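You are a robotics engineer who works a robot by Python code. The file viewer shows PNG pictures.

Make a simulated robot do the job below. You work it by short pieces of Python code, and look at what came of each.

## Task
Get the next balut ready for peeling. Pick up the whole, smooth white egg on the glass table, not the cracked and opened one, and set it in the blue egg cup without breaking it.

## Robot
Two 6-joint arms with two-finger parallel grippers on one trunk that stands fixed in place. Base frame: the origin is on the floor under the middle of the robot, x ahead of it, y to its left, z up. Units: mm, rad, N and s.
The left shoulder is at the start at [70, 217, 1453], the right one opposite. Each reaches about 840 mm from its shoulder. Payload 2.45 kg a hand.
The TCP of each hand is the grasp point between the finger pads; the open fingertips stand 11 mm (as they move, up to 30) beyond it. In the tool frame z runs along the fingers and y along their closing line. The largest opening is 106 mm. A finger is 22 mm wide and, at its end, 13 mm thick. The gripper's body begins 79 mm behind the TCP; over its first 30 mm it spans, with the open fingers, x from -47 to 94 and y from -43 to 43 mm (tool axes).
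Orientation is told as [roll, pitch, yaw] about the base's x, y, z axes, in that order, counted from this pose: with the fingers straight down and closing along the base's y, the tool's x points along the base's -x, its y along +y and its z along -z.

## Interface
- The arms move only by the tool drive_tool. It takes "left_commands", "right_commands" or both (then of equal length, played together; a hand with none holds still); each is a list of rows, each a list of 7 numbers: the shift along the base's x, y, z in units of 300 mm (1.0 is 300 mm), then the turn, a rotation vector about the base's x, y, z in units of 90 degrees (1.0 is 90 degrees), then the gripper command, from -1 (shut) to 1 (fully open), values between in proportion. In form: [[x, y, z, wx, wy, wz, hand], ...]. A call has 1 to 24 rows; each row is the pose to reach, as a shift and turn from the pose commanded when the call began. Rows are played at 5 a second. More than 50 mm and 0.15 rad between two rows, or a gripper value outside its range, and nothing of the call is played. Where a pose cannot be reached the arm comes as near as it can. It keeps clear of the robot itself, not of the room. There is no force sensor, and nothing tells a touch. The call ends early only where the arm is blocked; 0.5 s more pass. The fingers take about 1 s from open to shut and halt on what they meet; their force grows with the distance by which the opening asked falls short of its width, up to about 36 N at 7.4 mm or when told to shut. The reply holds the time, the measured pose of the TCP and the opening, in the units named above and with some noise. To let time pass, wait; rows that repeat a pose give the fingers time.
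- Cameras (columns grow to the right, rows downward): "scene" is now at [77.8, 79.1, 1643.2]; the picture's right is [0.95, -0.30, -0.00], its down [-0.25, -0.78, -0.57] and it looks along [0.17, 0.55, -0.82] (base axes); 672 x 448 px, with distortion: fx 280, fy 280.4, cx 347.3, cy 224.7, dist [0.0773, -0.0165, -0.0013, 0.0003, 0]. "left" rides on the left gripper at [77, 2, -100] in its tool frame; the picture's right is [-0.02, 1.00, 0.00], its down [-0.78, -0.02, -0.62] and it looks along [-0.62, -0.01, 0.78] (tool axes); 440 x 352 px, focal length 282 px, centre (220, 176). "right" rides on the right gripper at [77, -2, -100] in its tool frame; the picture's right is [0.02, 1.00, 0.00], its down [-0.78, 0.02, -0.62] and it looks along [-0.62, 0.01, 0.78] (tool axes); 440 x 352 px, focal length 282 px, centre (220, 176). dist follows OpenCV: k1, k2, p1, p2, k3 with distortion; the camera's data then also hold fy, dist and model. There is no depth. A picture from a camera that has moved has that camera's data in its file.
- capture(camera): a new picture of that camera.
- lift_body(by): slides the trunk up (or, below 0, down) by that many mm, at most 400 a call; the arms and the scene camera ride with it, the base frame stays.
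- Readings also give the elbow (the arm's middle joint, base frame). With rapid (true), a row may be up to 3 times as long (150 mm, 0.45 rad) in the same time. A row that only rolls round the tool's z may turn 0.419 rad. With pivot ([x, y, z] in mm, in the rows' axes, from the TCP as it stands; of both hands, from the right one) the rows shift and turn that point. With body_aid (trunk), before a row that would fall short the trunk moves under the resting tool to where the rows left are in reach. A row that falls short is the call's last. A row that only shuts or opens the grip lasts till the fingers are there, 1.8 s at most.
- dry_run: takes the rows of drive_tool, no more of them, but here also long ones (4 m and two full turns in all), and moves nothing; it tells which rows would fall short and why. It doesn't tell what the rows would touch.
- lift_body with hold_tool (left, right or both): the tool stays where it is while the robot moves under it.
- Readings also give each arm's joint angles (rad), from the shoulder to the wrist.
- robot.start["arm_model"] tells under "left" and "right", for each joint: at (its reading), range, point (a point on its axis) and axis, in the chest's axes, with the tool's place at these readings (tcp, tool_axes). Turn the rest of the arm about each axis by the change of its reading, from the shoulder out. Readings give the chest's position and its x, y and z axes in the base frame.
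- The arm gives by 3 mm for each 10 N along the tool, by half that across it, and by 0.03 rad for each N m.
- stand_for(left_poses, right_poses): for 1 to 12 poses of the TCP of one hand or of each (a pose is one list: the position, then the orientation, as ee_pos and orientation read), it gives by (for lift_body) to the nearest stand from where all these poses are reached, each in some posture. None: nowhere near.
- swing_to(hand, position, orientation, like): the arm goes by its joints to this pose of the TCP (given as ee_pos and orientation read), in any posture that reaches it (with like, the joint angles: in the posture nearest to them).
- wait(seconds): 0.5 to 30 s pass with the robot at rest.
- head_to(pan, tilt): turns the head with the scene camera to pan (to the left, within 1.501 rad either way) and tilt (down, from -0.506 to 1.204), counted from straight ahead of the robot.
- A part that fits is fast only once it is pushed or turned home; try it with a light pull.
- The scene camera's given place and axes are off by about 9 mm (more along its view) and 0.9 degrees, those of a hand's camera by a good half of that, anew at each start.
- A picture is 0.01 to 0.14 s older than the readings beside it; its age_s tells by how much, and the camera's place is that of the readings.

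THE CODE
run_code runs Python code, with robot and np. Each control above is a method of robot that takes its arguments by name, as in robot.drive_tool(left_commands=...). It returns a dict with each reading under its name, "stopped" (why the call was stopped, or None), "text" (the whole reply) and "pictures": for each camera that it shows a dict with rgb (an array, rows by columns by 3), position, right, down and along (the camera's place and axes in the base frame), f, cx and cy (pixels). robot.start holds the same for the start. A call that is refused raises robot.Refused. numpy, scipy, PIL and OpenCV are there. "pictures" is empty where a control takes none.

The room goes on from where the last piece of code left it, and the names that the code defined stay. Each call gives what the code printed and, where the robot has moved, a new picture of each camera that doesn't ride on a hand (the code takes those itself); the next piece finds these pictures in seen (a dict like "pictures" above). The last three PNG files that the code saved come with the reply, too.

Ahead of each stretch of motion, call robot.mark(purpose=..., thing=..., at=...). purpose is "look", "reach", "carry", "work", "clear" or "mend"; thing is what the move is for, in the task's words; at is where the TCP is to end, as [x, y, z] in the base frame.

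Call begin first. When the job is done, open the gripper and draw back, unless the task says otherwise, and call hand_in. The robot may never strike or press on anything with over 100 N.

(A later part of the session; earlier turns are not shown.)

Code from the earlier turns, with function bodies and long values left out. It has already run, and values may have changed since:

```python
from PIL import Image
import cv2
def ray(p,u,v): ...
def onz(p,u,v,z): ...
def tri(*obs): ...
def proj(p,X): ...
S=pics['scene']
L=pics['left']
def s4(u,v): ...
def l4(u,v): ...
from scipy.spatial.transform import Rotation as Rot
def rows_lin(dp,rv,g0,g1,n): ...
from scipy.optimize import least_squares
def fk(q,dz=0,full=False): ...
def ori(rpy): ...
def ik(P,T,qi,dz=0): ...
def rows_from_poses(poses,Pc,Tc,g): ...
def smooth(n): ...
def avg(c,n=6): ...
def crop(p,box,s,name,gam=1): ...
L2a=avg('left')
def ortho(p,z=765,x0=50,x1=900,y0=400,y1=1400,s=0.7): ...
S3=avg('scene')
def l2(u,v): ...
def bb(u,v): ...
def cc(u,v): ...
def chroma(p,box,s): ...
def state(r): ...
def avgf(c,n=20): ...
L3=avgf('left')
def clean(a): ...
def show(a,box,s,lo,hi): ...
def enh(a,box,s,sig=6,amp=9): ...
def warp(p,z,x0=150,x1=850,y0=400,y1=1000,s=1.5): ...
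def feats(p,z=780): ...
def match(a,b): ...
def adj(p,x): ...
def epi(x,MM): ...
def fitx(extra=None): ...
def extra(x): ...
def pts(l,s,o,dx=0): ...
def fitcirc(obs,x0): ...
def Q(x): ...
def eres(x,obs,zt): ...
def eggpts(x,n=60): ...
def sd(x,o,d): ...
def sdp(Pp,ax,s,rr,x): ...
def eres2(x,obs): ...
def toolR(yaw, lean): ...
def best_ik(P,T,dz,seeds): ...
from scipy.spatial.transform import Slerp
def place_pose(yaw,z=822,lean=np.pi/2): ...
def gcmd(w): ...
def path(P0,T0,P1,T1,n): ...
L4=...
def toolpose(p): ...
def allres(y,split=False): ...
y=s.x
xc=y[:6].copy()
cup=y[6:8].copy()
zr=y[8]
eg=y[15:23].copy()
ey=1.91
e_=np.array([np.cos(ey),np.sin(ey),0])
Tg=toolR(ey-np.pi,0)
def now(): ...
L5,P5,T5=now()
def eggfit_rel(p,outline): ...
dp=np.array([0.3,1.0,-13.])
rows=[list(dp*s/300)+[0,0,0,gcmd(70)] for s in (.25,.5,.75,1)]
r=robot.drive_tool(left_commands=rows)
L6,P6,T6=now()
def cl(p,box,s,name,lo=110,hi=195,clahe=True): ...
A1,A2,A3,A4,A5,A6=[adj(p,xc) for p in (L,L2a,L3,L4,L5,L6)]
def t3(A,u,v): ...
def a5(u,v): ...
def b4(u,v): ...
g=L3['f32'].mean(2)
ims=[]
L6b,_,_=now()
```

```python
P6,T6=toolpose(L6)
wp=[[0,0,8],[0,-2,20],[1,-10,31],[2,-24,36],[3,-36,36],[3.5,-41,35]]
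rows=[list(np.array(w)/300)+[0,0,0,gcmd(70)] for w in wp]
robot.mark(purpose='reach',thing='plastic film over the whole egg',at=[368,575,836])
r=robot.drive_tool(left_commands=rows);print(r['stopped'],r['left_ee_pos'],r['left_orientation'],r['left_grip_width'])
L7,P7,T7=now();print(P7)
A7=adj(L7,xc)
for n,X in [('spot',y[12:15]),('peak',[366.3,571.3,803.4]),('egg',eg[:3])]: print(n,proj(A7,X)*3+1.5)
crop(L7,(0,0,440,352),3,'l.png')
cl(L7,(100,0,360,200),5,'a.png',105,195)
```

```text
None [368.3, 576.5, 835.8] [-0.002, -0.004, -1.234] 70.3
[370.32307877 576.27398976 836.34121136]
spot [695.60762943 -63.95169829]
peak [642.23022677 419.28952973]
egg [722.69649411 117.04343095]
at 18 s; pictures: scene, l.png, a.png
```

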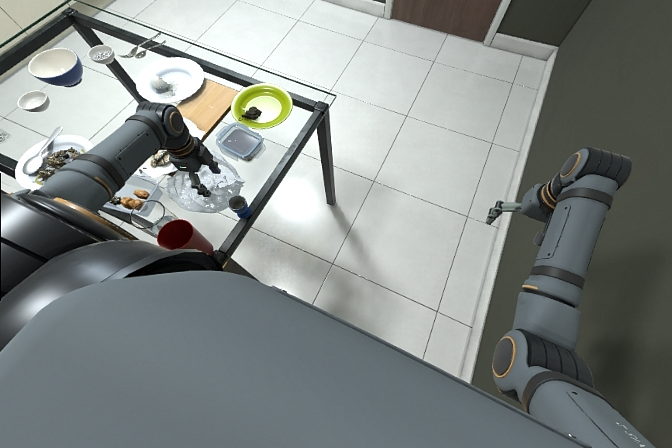

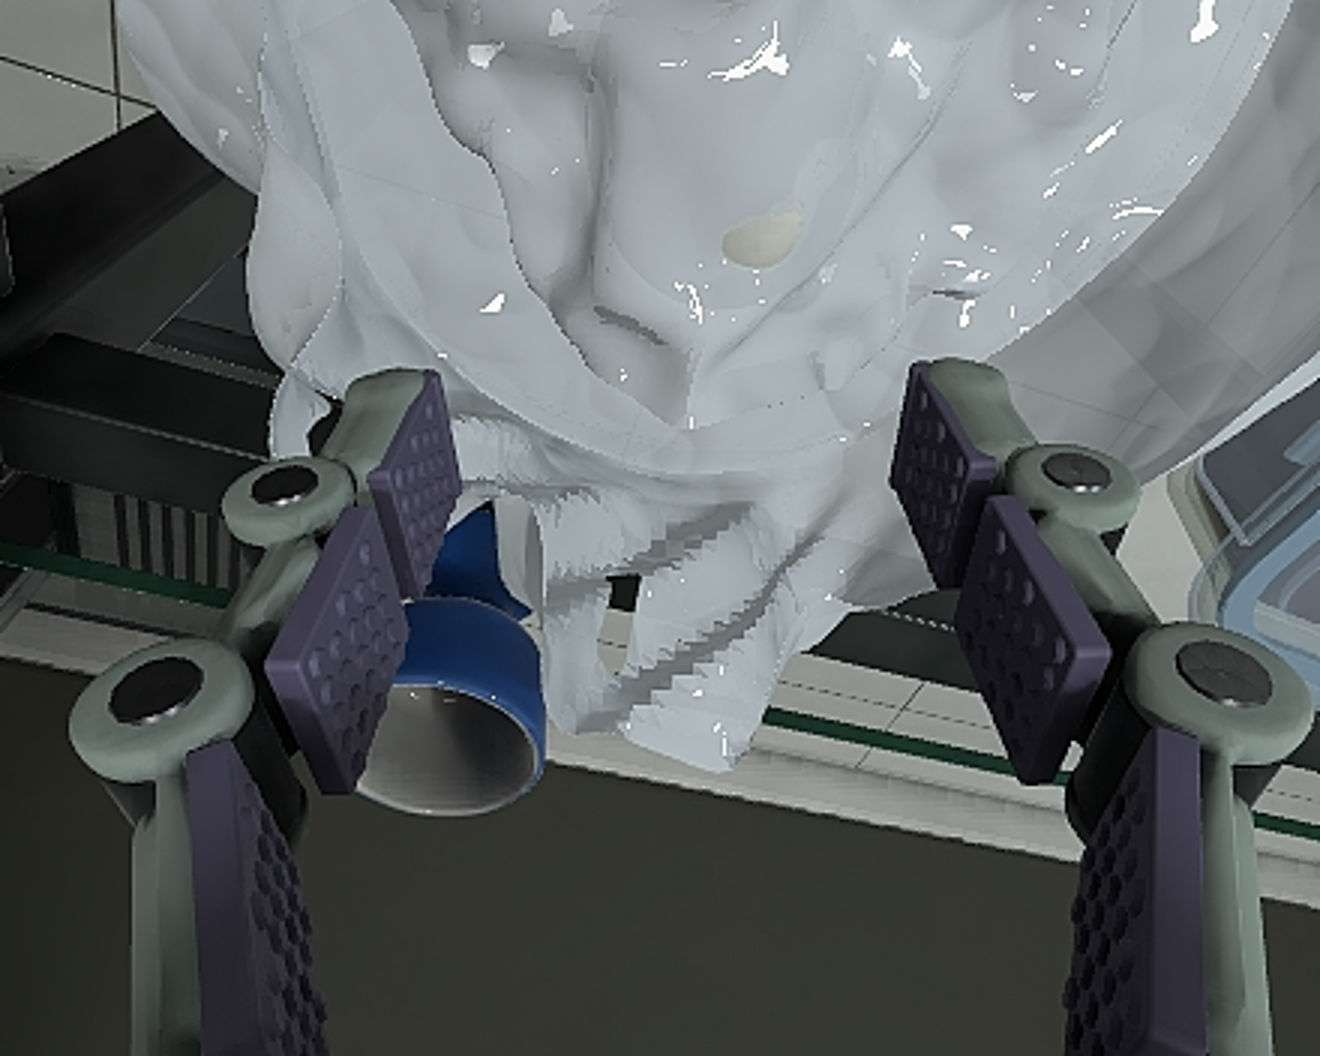

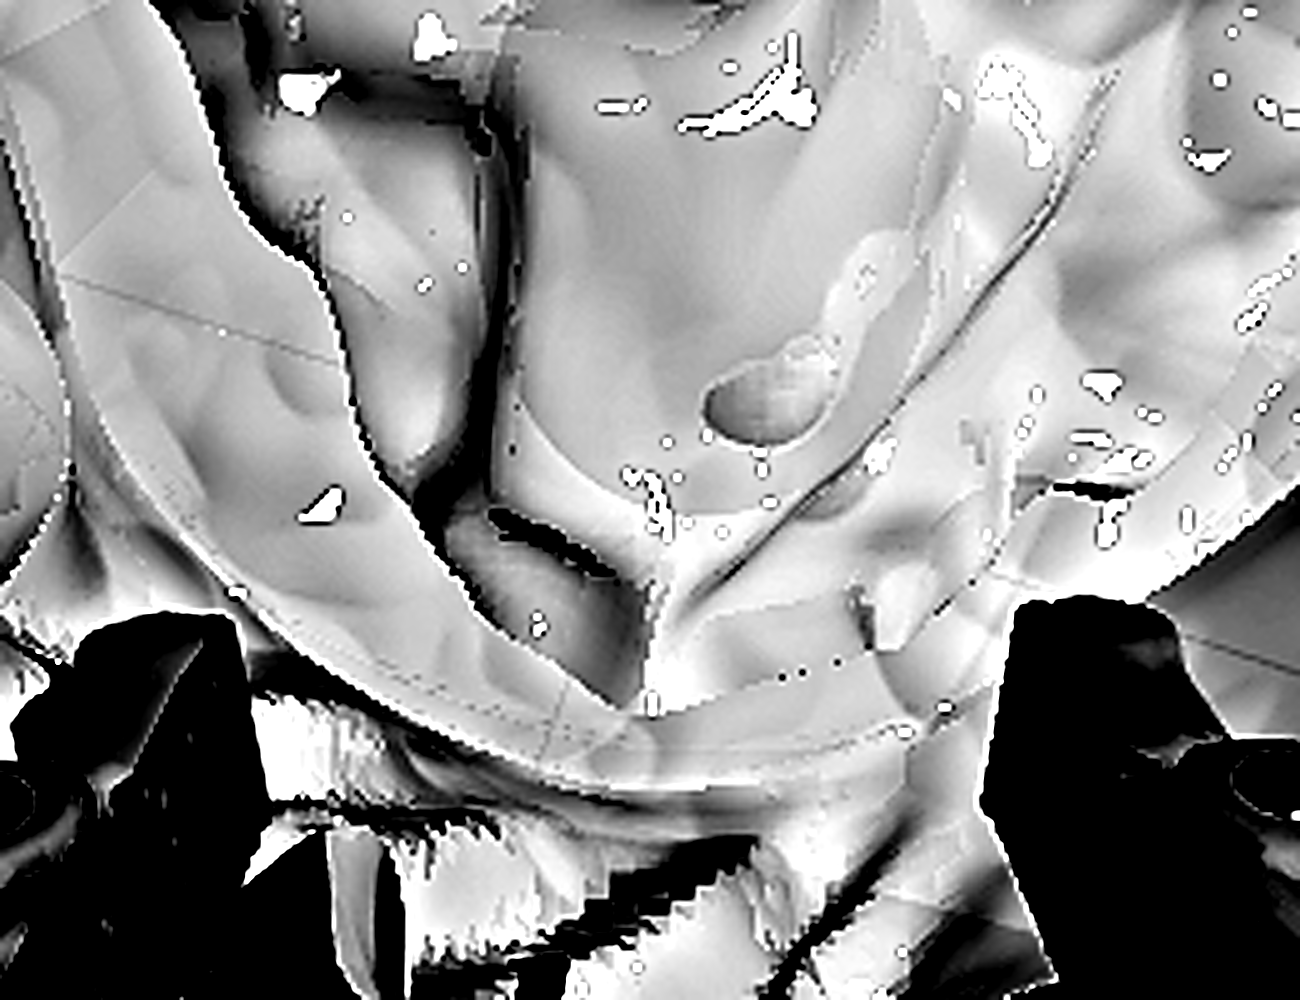

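```python
print('peak',tri(t3(A6,640,728),t3(A7,688,427)),onz(*t3(A7,688,427),800),onz(*t3(A7,688,427),795))
print('junction',tri(t3(A6,545,610),t3(A7,595,305)))
ol=pts([(515,395),(560,465),(630,507),(720,516),(800,495),(880,425),(925,340),(945,240),(945,130),(530,60),(512,250)],5,(100,0))
print(eggfit_rel(L7,ol[:8]))
c_=np.array([e_[1],-e_[0],0])
im=cv2.resize(L7['rgb'],None,fx=3,fy=3,interpolation=cv2.INTER_CUBIC)
qc=np.array(r['left_joint angles'])
for P,lean in [([372,573,814],0),([370,635,890],0),([365,690,850],0),([365,690,850],0.2),([365,680,870],0.15),([365,640,900],0.1)]:
    q,e=ik(np.array(P,float),toolR(ey-np.pi,lean),qc,-115);print(P,lean,q.round(2),round(e))
```

```text
peak (array([374.4, 569. , 798. ]), [np.float64(1.1), np.float64(1.1)]) [374.94208134 570.30329832 800.        ] [376.15495765 567.42239236 795.        ]
junction (array([353.5, 581. , 787. ]), [np.float64(1.0), np.float64(1.0)])
(array([366.9, 613.4, 775.9]), array([36.4,  8.9, 60.3]), np.float64(0.17))
[372, 573, 814] 0 [-0.01  0.87  0.    1.11  0.93 -1.27 -1.59] 0
[370, 635, 890] 0 [ 0.01  1.07  0.    1.07  1.12 -1.34 -1.68] 0
[365, 690, 850] 0 [ 0.51  0.9   0.    0.4   0.8  -1.25 -2.09] 0
[365, 690, 850] 0.2 [ 0.26  0.9   0.    0.75  0.7  -1.25 -1.81] 0
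[365, 680, 870] 0.15 [ 0.17  0.96  0.    0.87  0.83 -1.31 -1.77] 0
[365, 640, 900] 0.1 [-0.06  1.11  0.    1.17  1.06 -1.34 -1.58] 0
at 18 s; pictures: none, as the robot has not moved
```

```python
Ec=np.array([366.8,613.5,773.8])
Pp=Ec-43*e_-6*c_;Pp[2]=807
print(Pp)
Pn=(P7+np.array(r['left_ee_pos'])+[1,-0.5,-0.7])/2
d=Pp-Pn
rows=[list(d*s/300)+[0,0,0,gcmd(70)] for s in smooth(5)]+[list(d/300)+[0,0,0,gcmd(w)] for w in (56,42,28,14,0,0)]
robot.mark(purpose='reach',thing='plastic film over the whole egg',at=Pp.round().tolist())
r=robot.drive_tool(left_commands=rows);print(r['stopped'],r['left_ee_pos'],r['left_orientation'],r['left_grip_width'])
L8,P8,T8=now();crop(L8,(0,0,440,352),3,'a.png')
```

```text
[375.44953898 570.95372548 807.        ]
None [374.3, 571.7, 807.7] [-0.003, -0.002, -1.235] 1.5
at 36 s; pictures: scene, a.png
```

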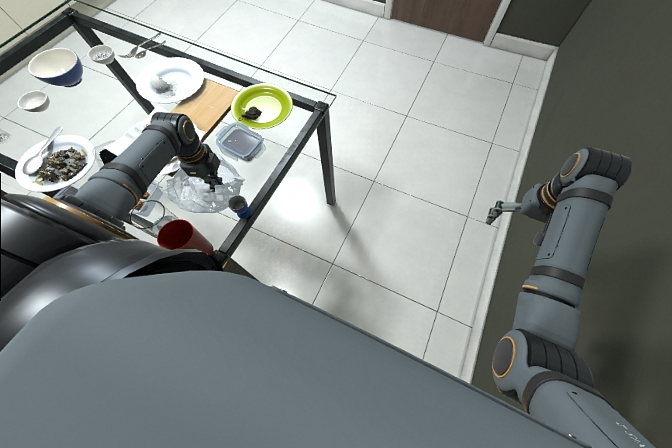

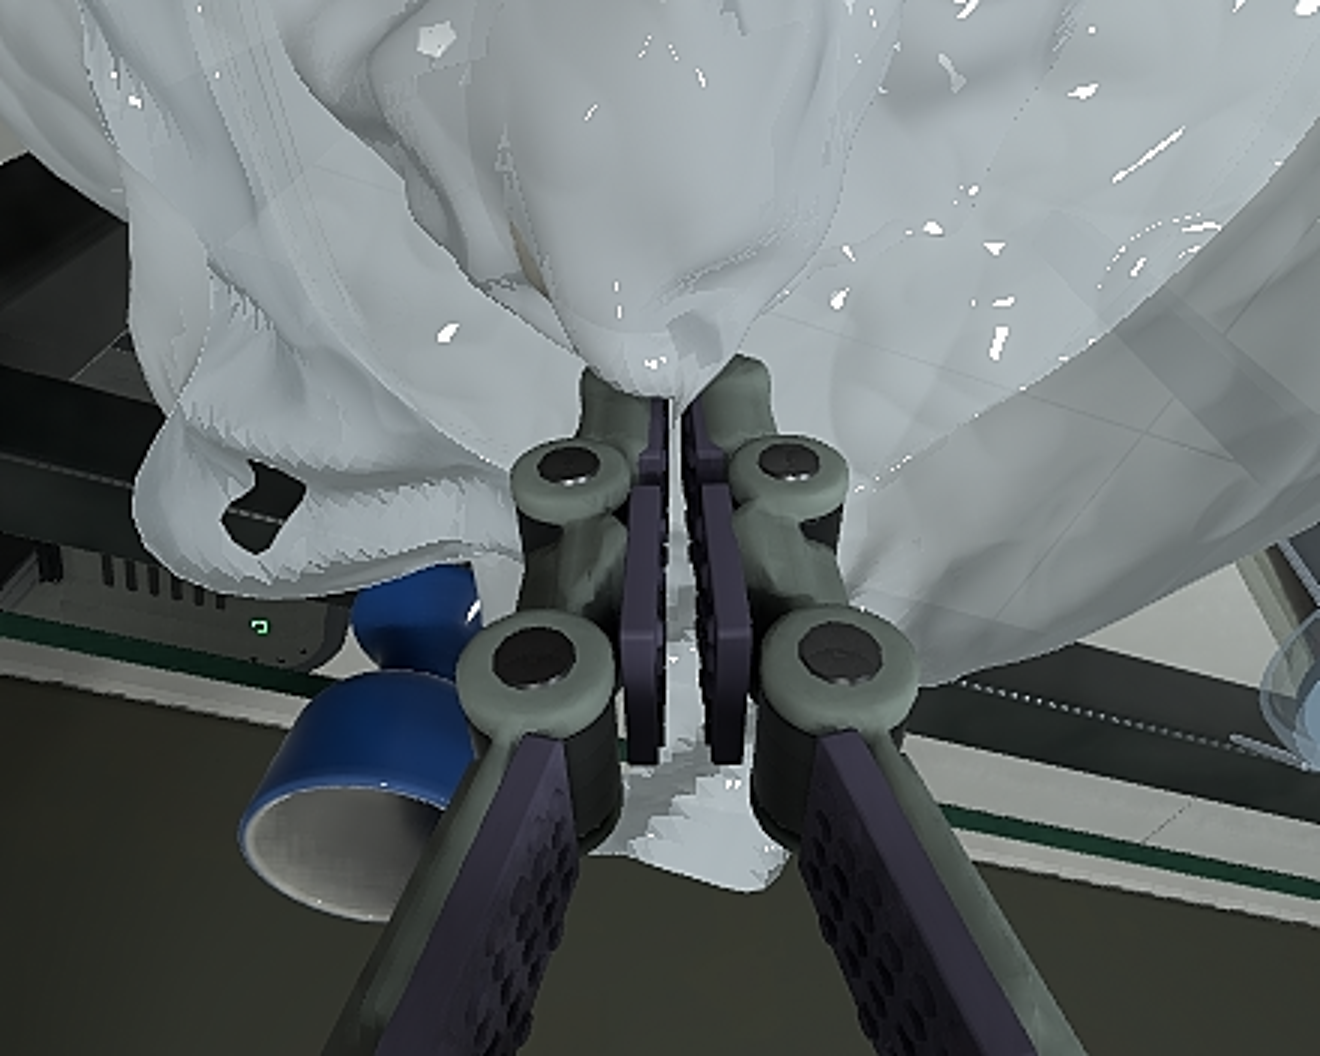

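```python
def now(n=3):
    p=avgf('left',n);P,T=toolpose(p);return p,P,T
wp=[[0,0,5],[0,0,13],[-0.5,1,23],[-1,4,33],[-2,8,41],[-3,11,45]]
rows=[list(np.array(w)/300)+[0,0,0,-1] for w in wp]
robot.mark(purpose='work',thing='plastic film over the whole egg',at=[371,583,852])
r=robot.drive_tool(left_commands=rows);print(r['stopped'],r['clock'],r['left_ee_pos'],r['left_orientation'],r['left_grip_width'])
L9,P9,T9=now();crop(L9,(0,0,440,352),3,'a.png')
Sx=robot.capture(camera='scene')['pictures']['scene'];crop(Sx,(140,130,270,240),9,'b.png',1.6)
print(proj(adj(L9,xc),Ec)*3)
```

```text
None 37.4 [372.2, 582.8, 851.4] [-0.003, -0.002, -1.235] 1.5
[698.34662706 118.64591182]
at 37 s; pictures: scene, a.png, b.png
```

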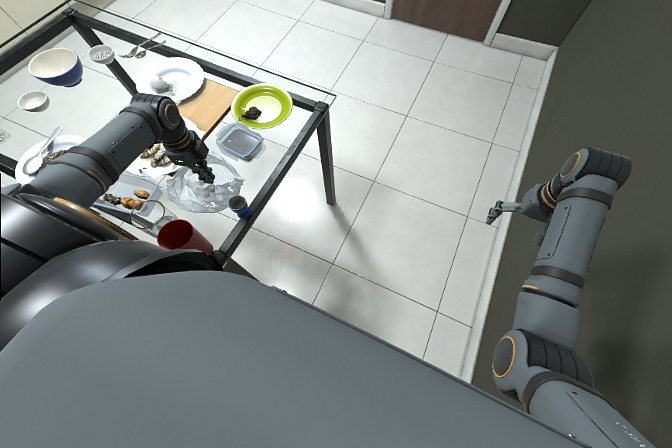

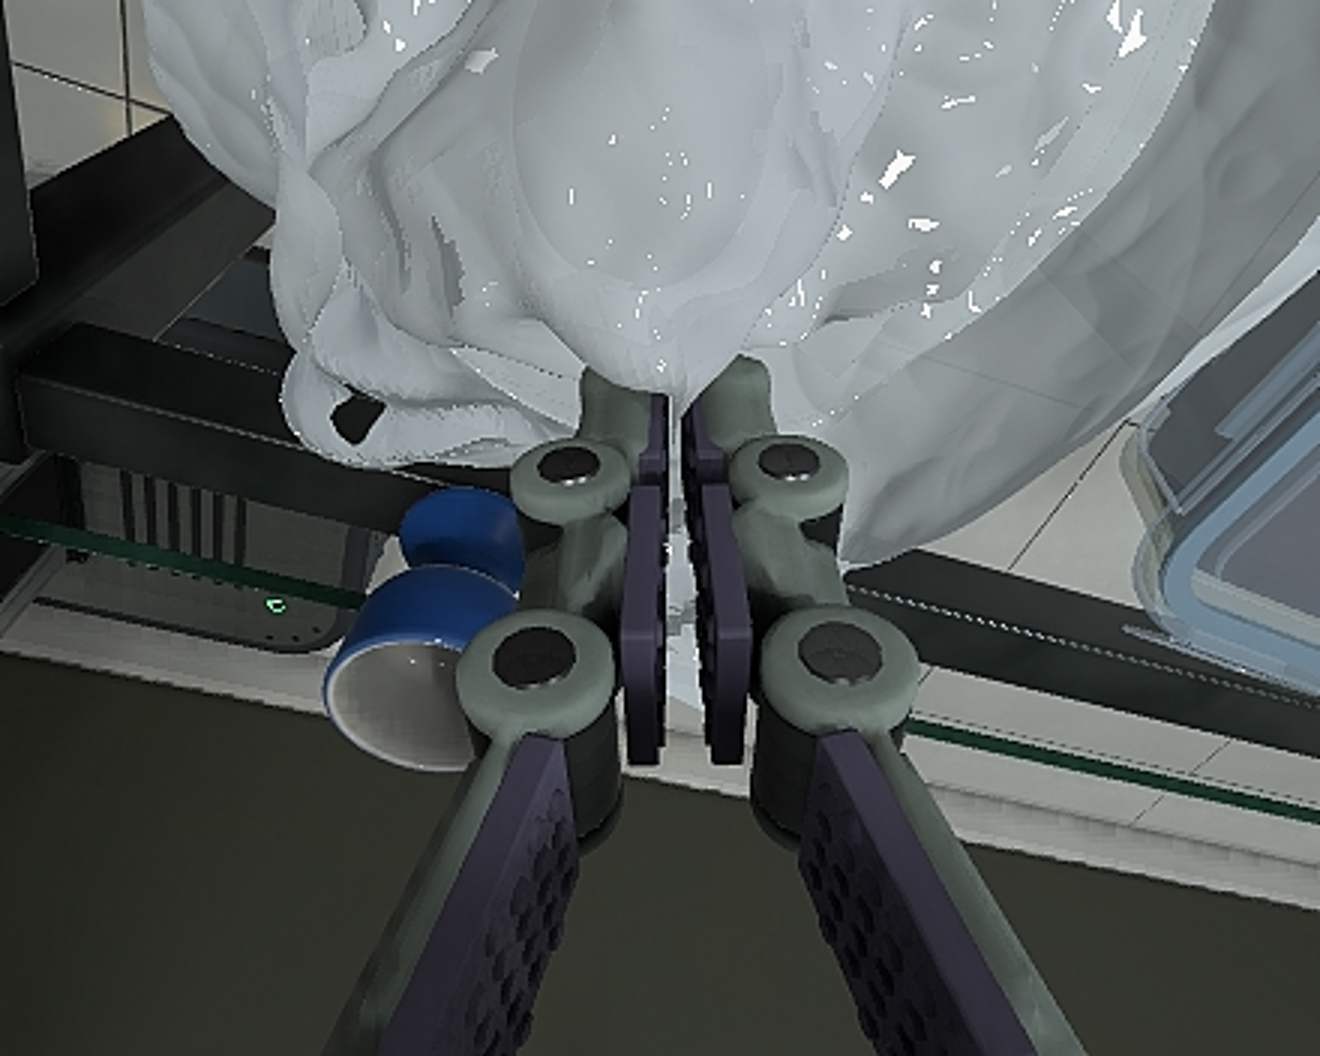

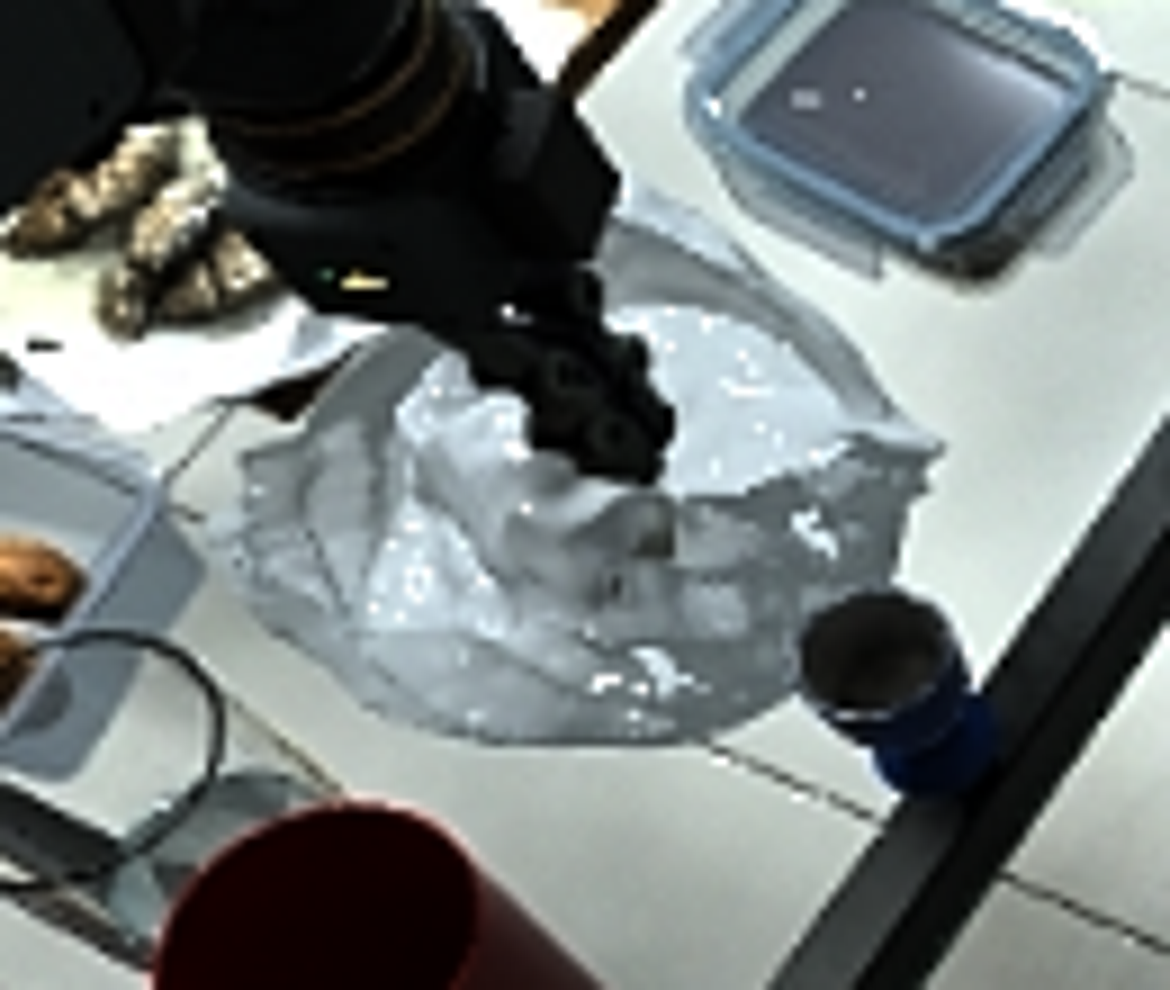

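```python
L9,P9,T9=now(12)
Image.fromarray(enh(L9['f32'],(150,0,290,120),8,3,8)).save('a.png')
print(eggfit_rel(L9,pts([(515,100),(520,170),(545,230),(590,272),(650,288),(710,265),(750,210),(768,150),(770,60)],3,(0,0))))
```

```text
(array([356.2, 612.1, 776.6]), array([34.7, -4.7, 76.3]), np.float64(0.32))
at 37 s; pictures: a.png
```

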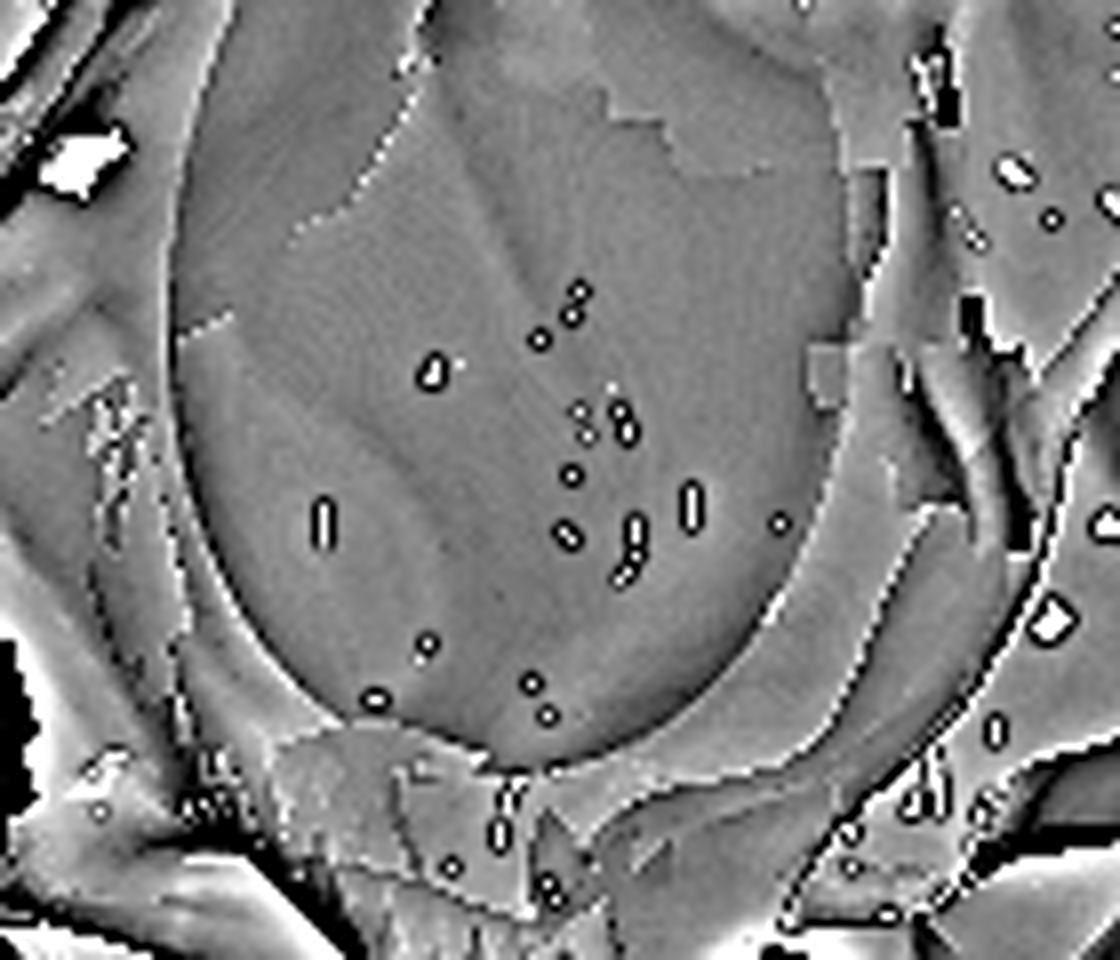

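```python
Pc,Tc,qc=state(r)
W=[([372,589,862],0.01),([373,601,874],0.03),([375,617,884],0.06),([378,635,889],0.09),([381,652,889],0.12),([383,662,887],0.14)]
poses=[(np.array(p,float),Tc@Rot.from_rotvec([0,l,0]).as_matrix()) for p,l in W]
print((poses[-1][1][:,2]).round(2))
rows=rows_from_poses(poses,Pc,Tc,-1)
d=robot.dry_run(left_commands=rows);print(d['text'])
if 'every row is in reach' in d['text'] and poses[-1][1][1,2]>0:
    robot.mark(purpose='work',thing='plastic film over the whole egg',at=[383,662,887])
    r=robot.drive_tool(left_commands=rows);print(r['stopped'],r['clock'],r['left_ee_pos'],r['left_orientation'],r['left_grip_width'])
    L10,P10,T10=now();crop(L10,(0,0,440,352),3,'a.png')
    Sx=robot.capture(camera='scene')['pictures']['scene'];crop(Sx,(140,130,270,240),9,'b.png',1.6)
```

```text
[-0.05  0.13 -0.99]
every row is in reach
None 39.2 [382.6, 660.8, 887.6] [-0.004, 0.134, -1.233] 2.3
at 40 s; pictures: scene, a.png, b.png
```

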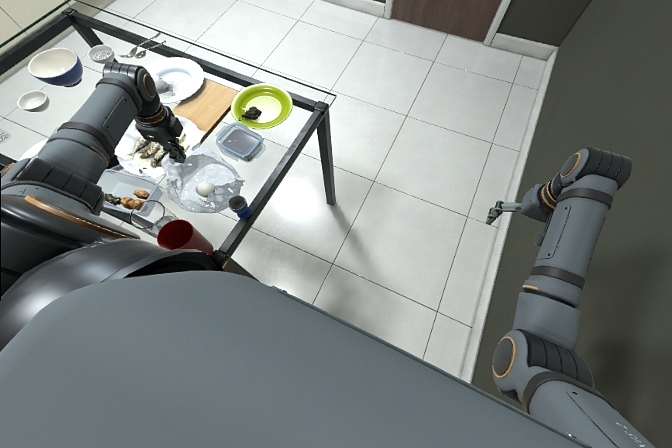

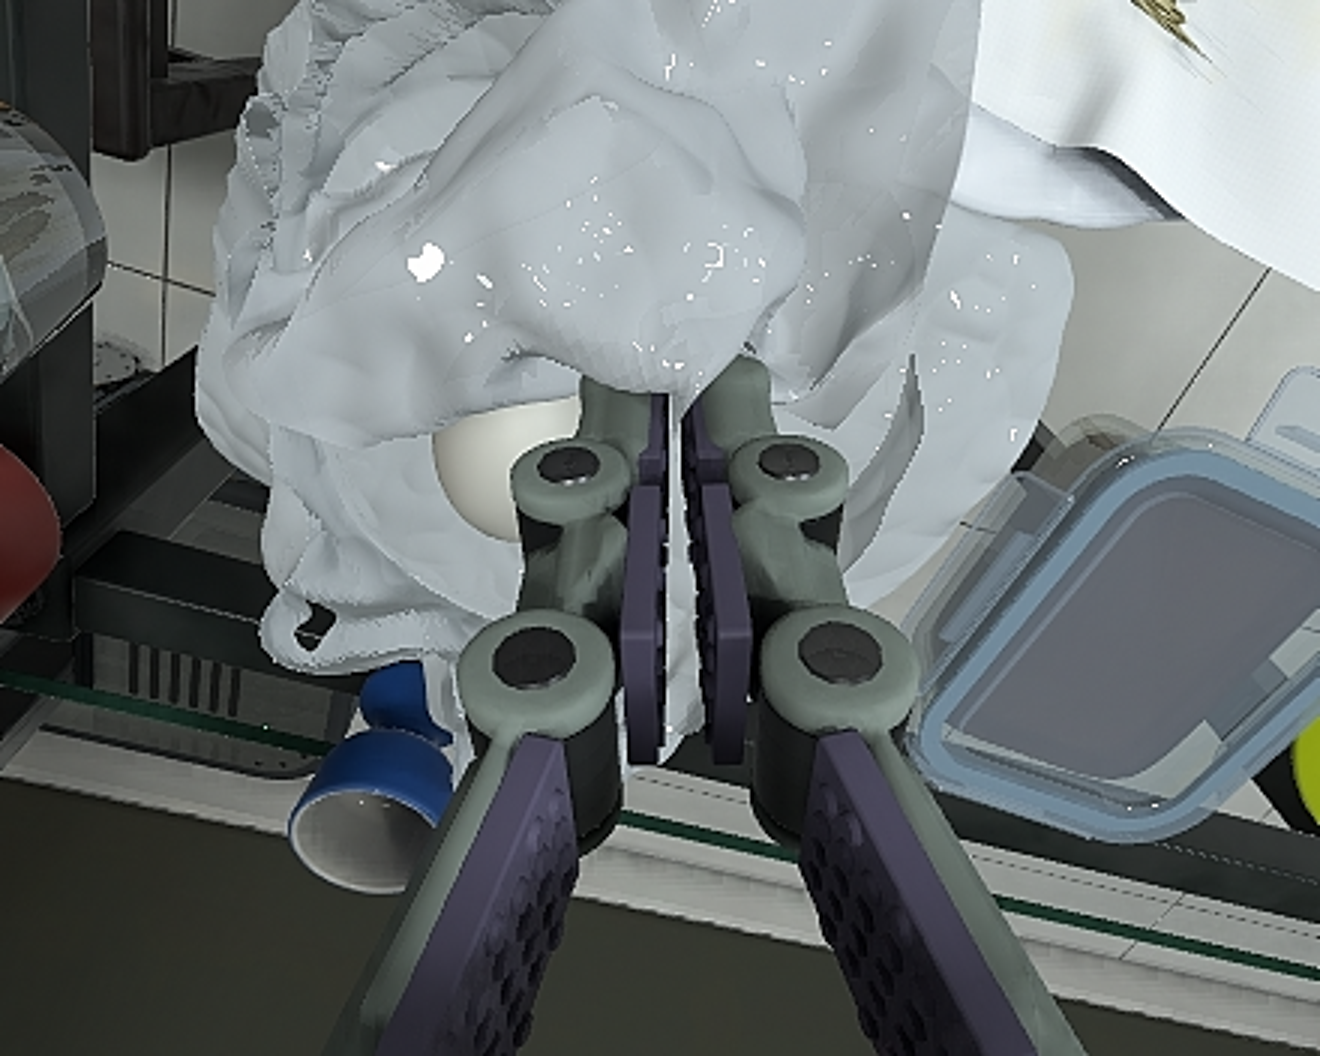

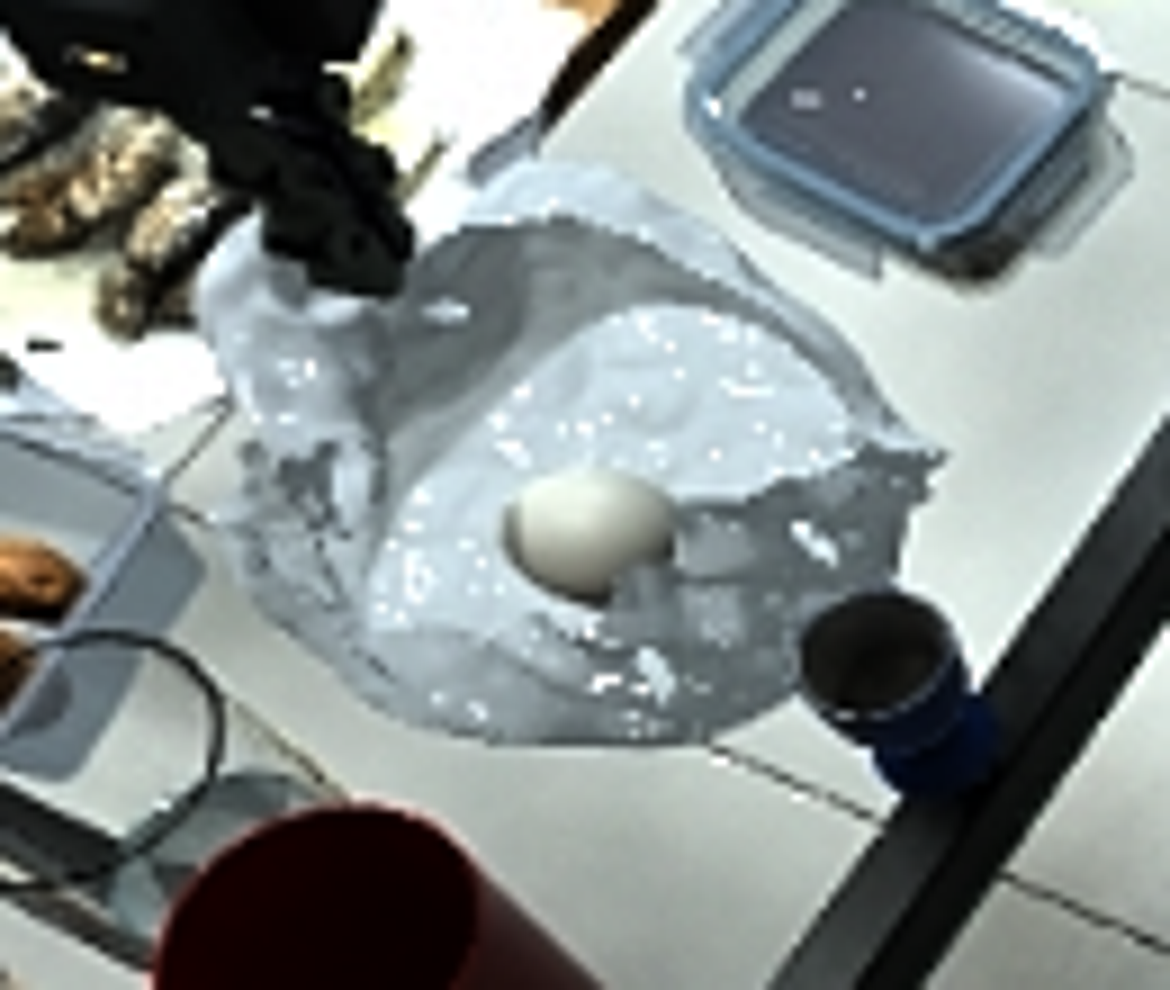

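```python
L10,P10,T10=now(8);S10=avgf('scene',8)
cl(L10,(50,0,370,240),4,'a.png',110,205)
cl(S10,(150,135,250,225),12,'b.png',110,250,clahe=False)
A10=adj(L10,xc)
print('cup rim in scene pred',proj(S10,np.r_[cup,zr]),'seen',(140+875/9-.5,130+655/9-.5))
print('tip pred',proj(S10,P10+T10@[0,0,25.]),'seen',(140+350/9-.5,130+290/9-.5))
print('egg',onz(S10,140+588/9-.5,130+535/9-.5,774))
```

```text
cup rim in scene pred [240.32014076 194.10293872] seen (236.72222222222223, 202.27777777777777)
tip pred [185.42557113 149.68786714] seen (178.38888888888889, 161.72222222222223)
egg [327.79772416 608.79443462 774.        ]
at 44 s; pictures: a.png, b.png
```

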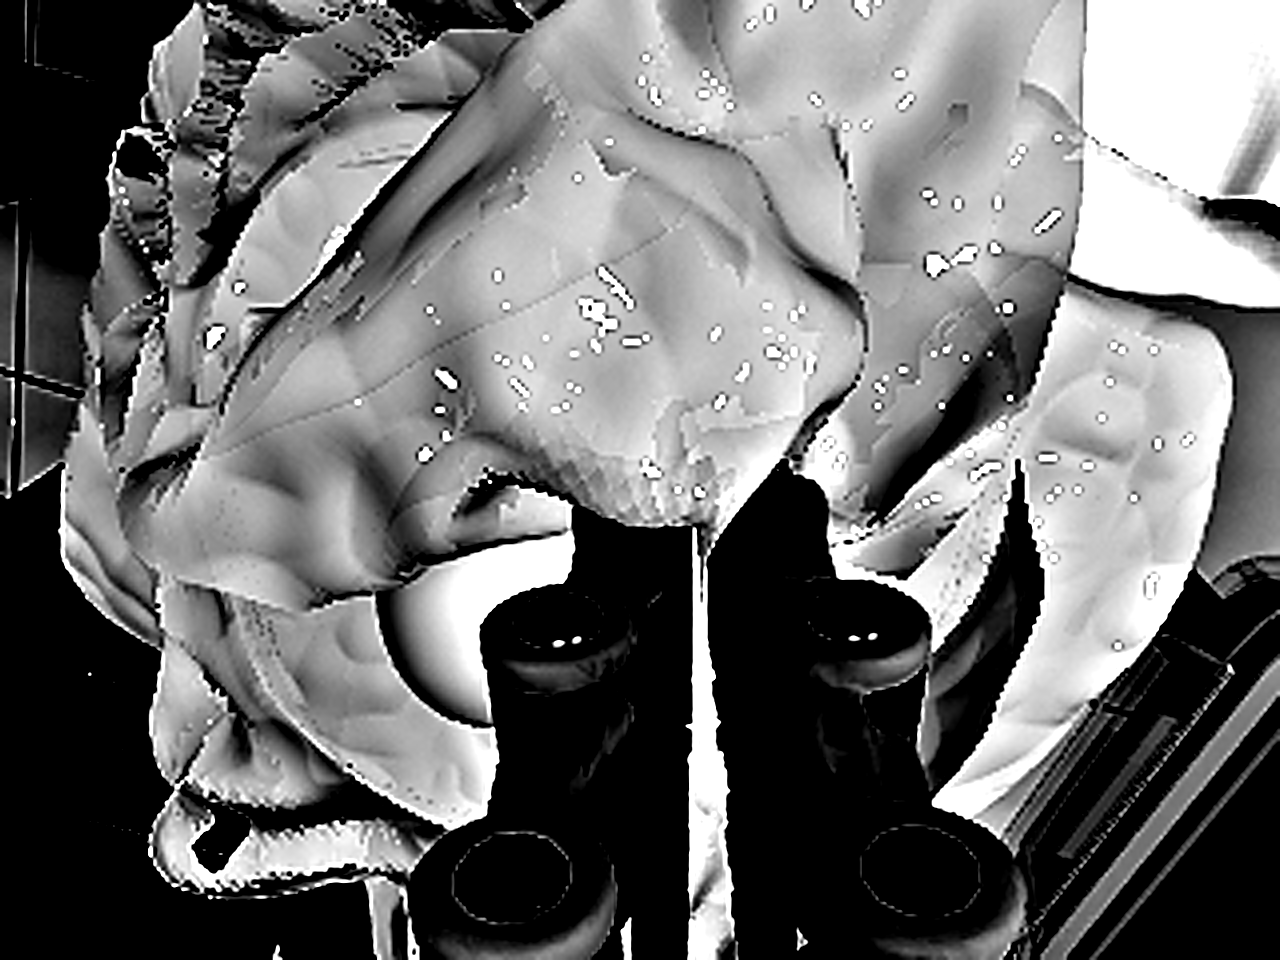

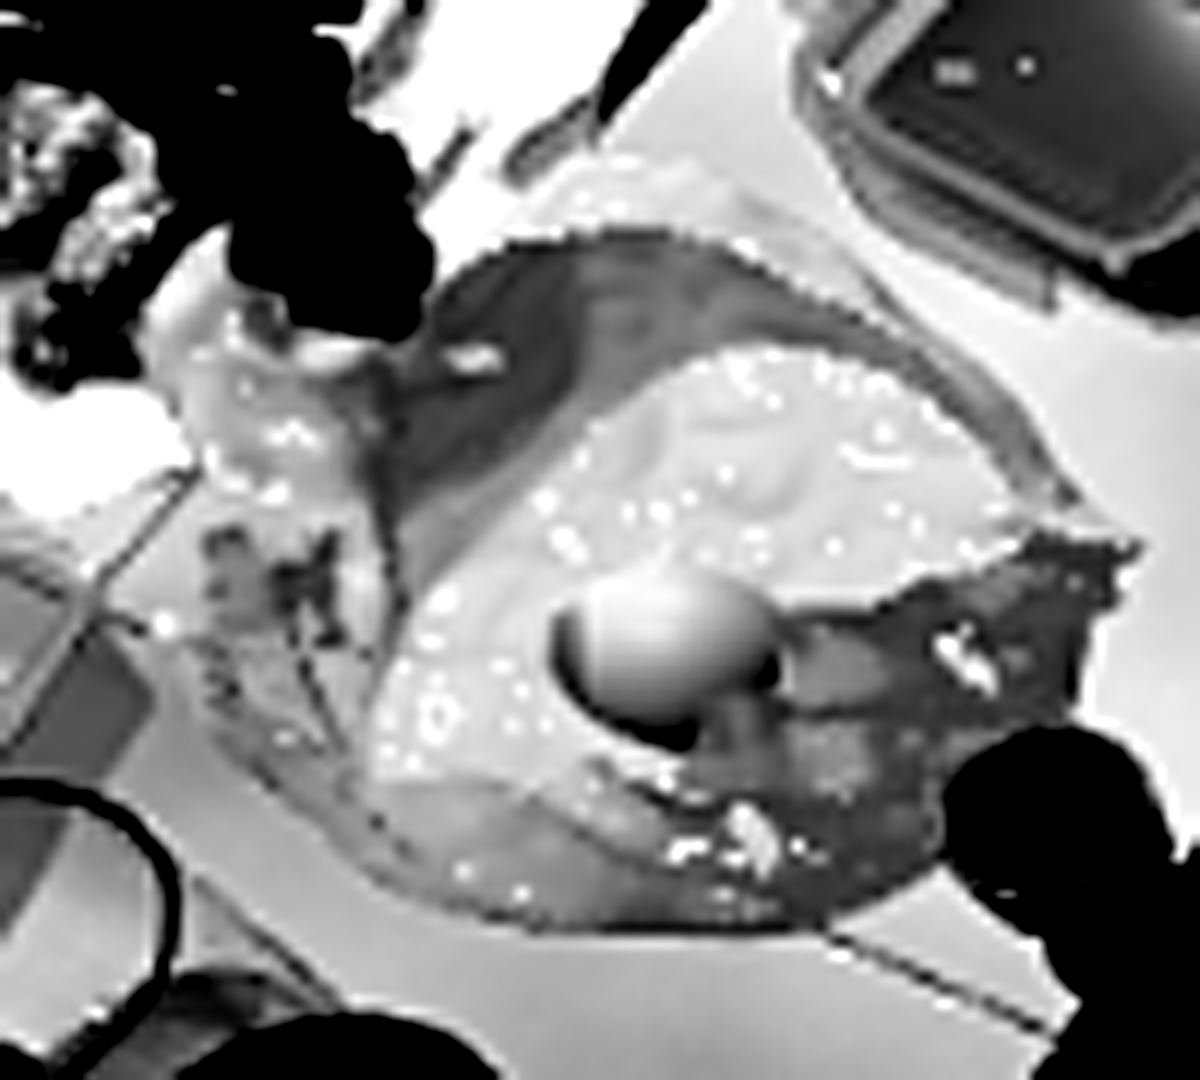

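```python
Pc,Tc,qc=state(r)
d=np.array([2,2,-50.])
rows=[list(d*s/300)+[0,0,0,-1] for s in smooth(6)]+[list(d/300)+[0,0,0,gcmd(w)] for w in (12,26,26)]
dr=robot.dry_run(left_commands=rows);print(dr['text'])
if 'every row is in reach' in dr['text']:
    robot.mark(purpose='carry',thing='plastic film over the whole egg',at=(Pc+d).round().tolist())
    r=robot.drive_tool(left_commands=rows);print(r['stopped'],r['clock'],r['left_ee_pos'],r['left_orientation'],r['left_grip_width'])
    L11,P11,T11=now(2);crop(L11,(0,0,440,352),3,'a.png')
    Sx=robot.capture(camera='scene')['pictures']['scene'];crop(Sx,(130,120,270,240),9,'b.png',1.6)
```

```text
every row is in reach
None 46.6 [384.4, 662.6, 837.8] [0.001, 0.135, -1.233] 26.2
at 47 s; pictures: scene, a.png, b.png
```

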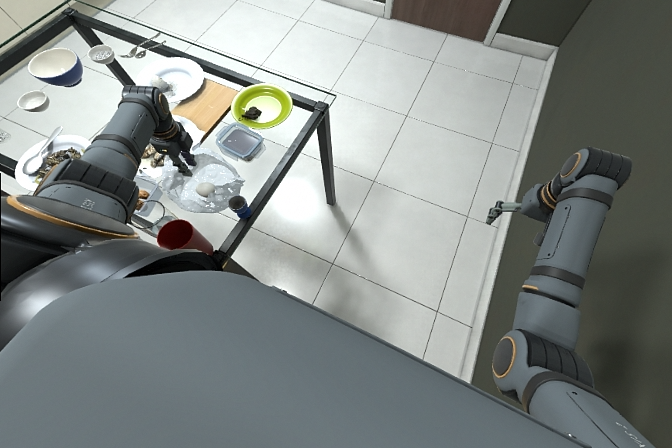

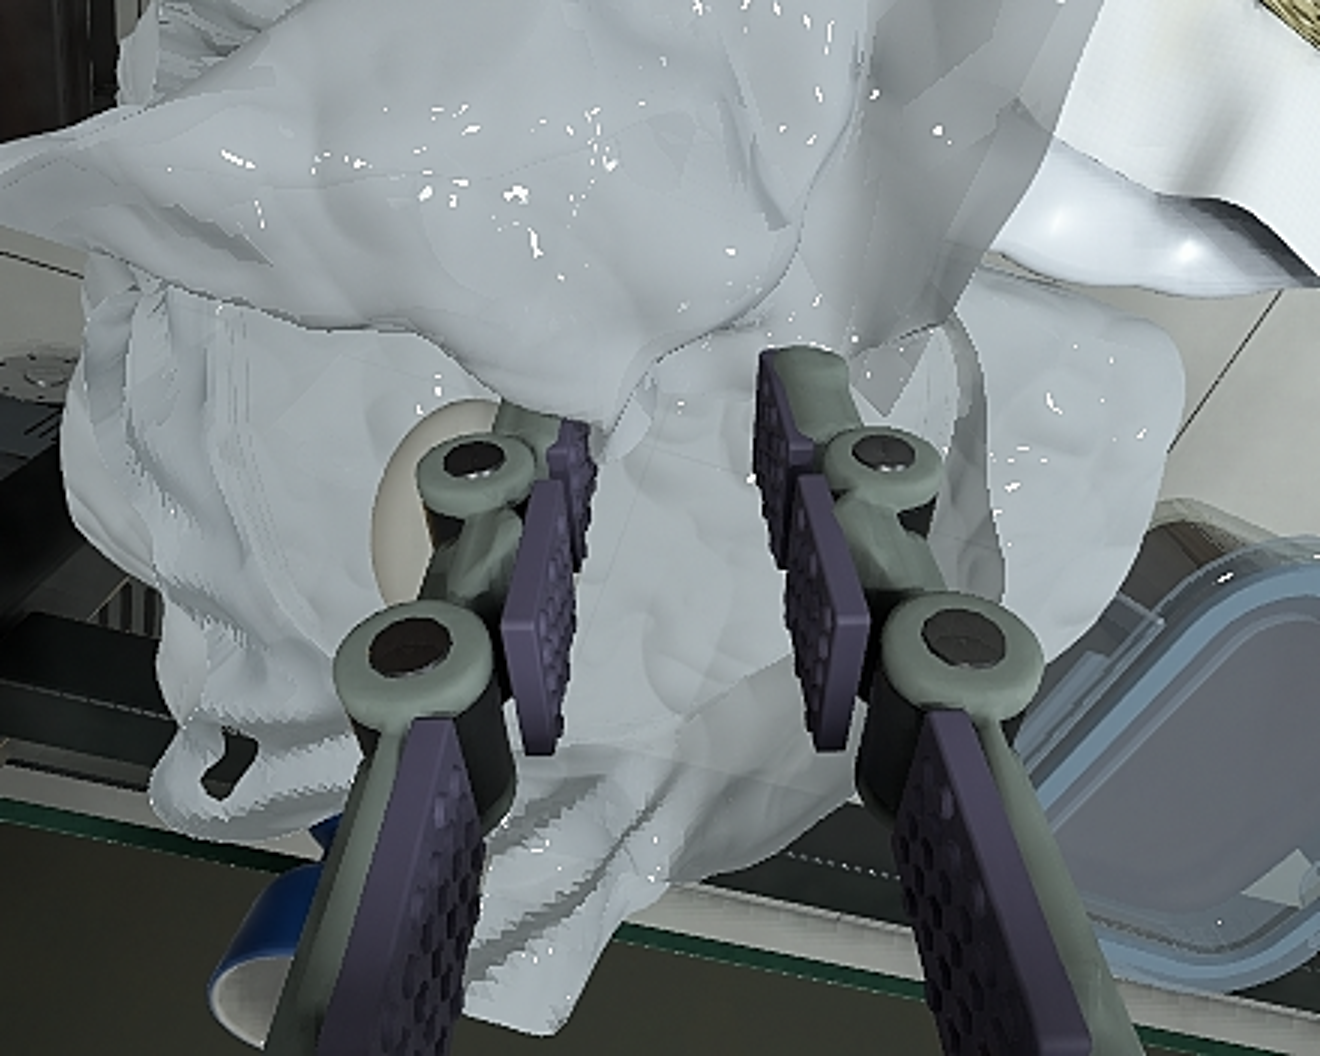

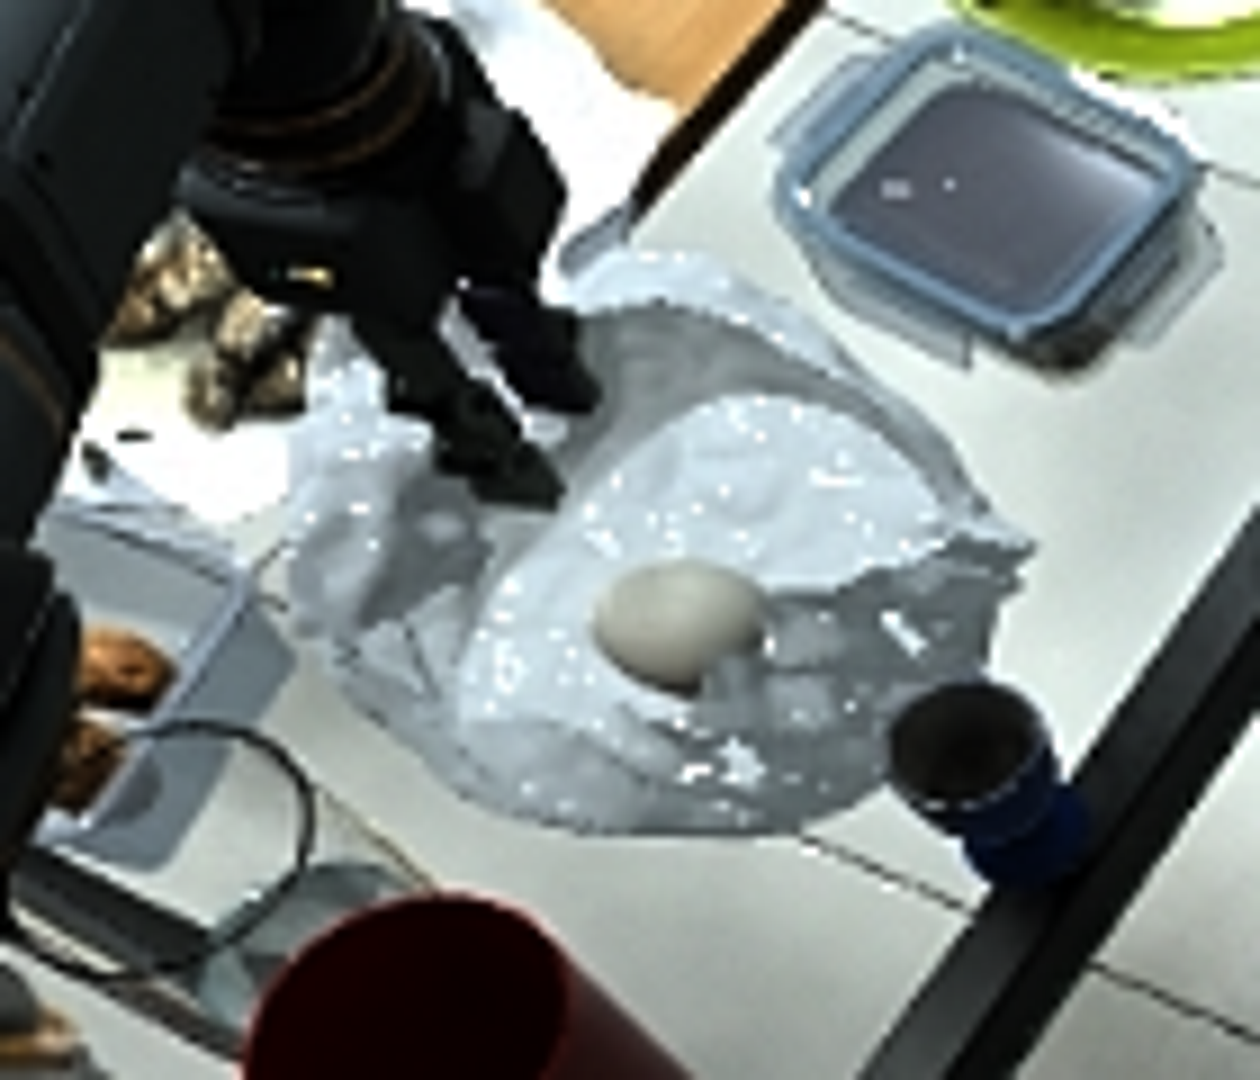

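```python
Pc,Tc,qc=state(r)
W=[[386,657,838],[388,647,839],[386,635,841],[377,623,843],[366,615,844],[358,612,844],[356,612,844]]
sl=Slerp([0,1],Rot.from_matrix([Tc,Tg]))
poses=[(np.array(p,float),sl(s).as_matrix()) for p,s in zip(W,smooth(7))]
rows=rows_from_poses(poses,Pc,Tc,[gcmd(w) for w in (26,26,37,48,59,70,70)])
robot.mark(purpose='reach',thing='whole white egg',at=[356,612,789])
r=robot.drive_tool(left_commands=rows);print(r['stopped'],r['clock'],r['left_ee_pos'],r['left_orientation'],r['left_grip_width'])
L12,P12,T12=now(3);crop(L12,(0,0,440,352),3,'a.png')
Sx=robot.capture(camera='scene')['pictures']['scene'];crop(Sx,(130,120,270,240),9,'b.png',1.6)
```

```text
None 48.7 [355.7, 611.7, 845.2] [0.0, 0.0, -1.233] 70.0
at 49 s; pictures: scene, a.png, b.png
```

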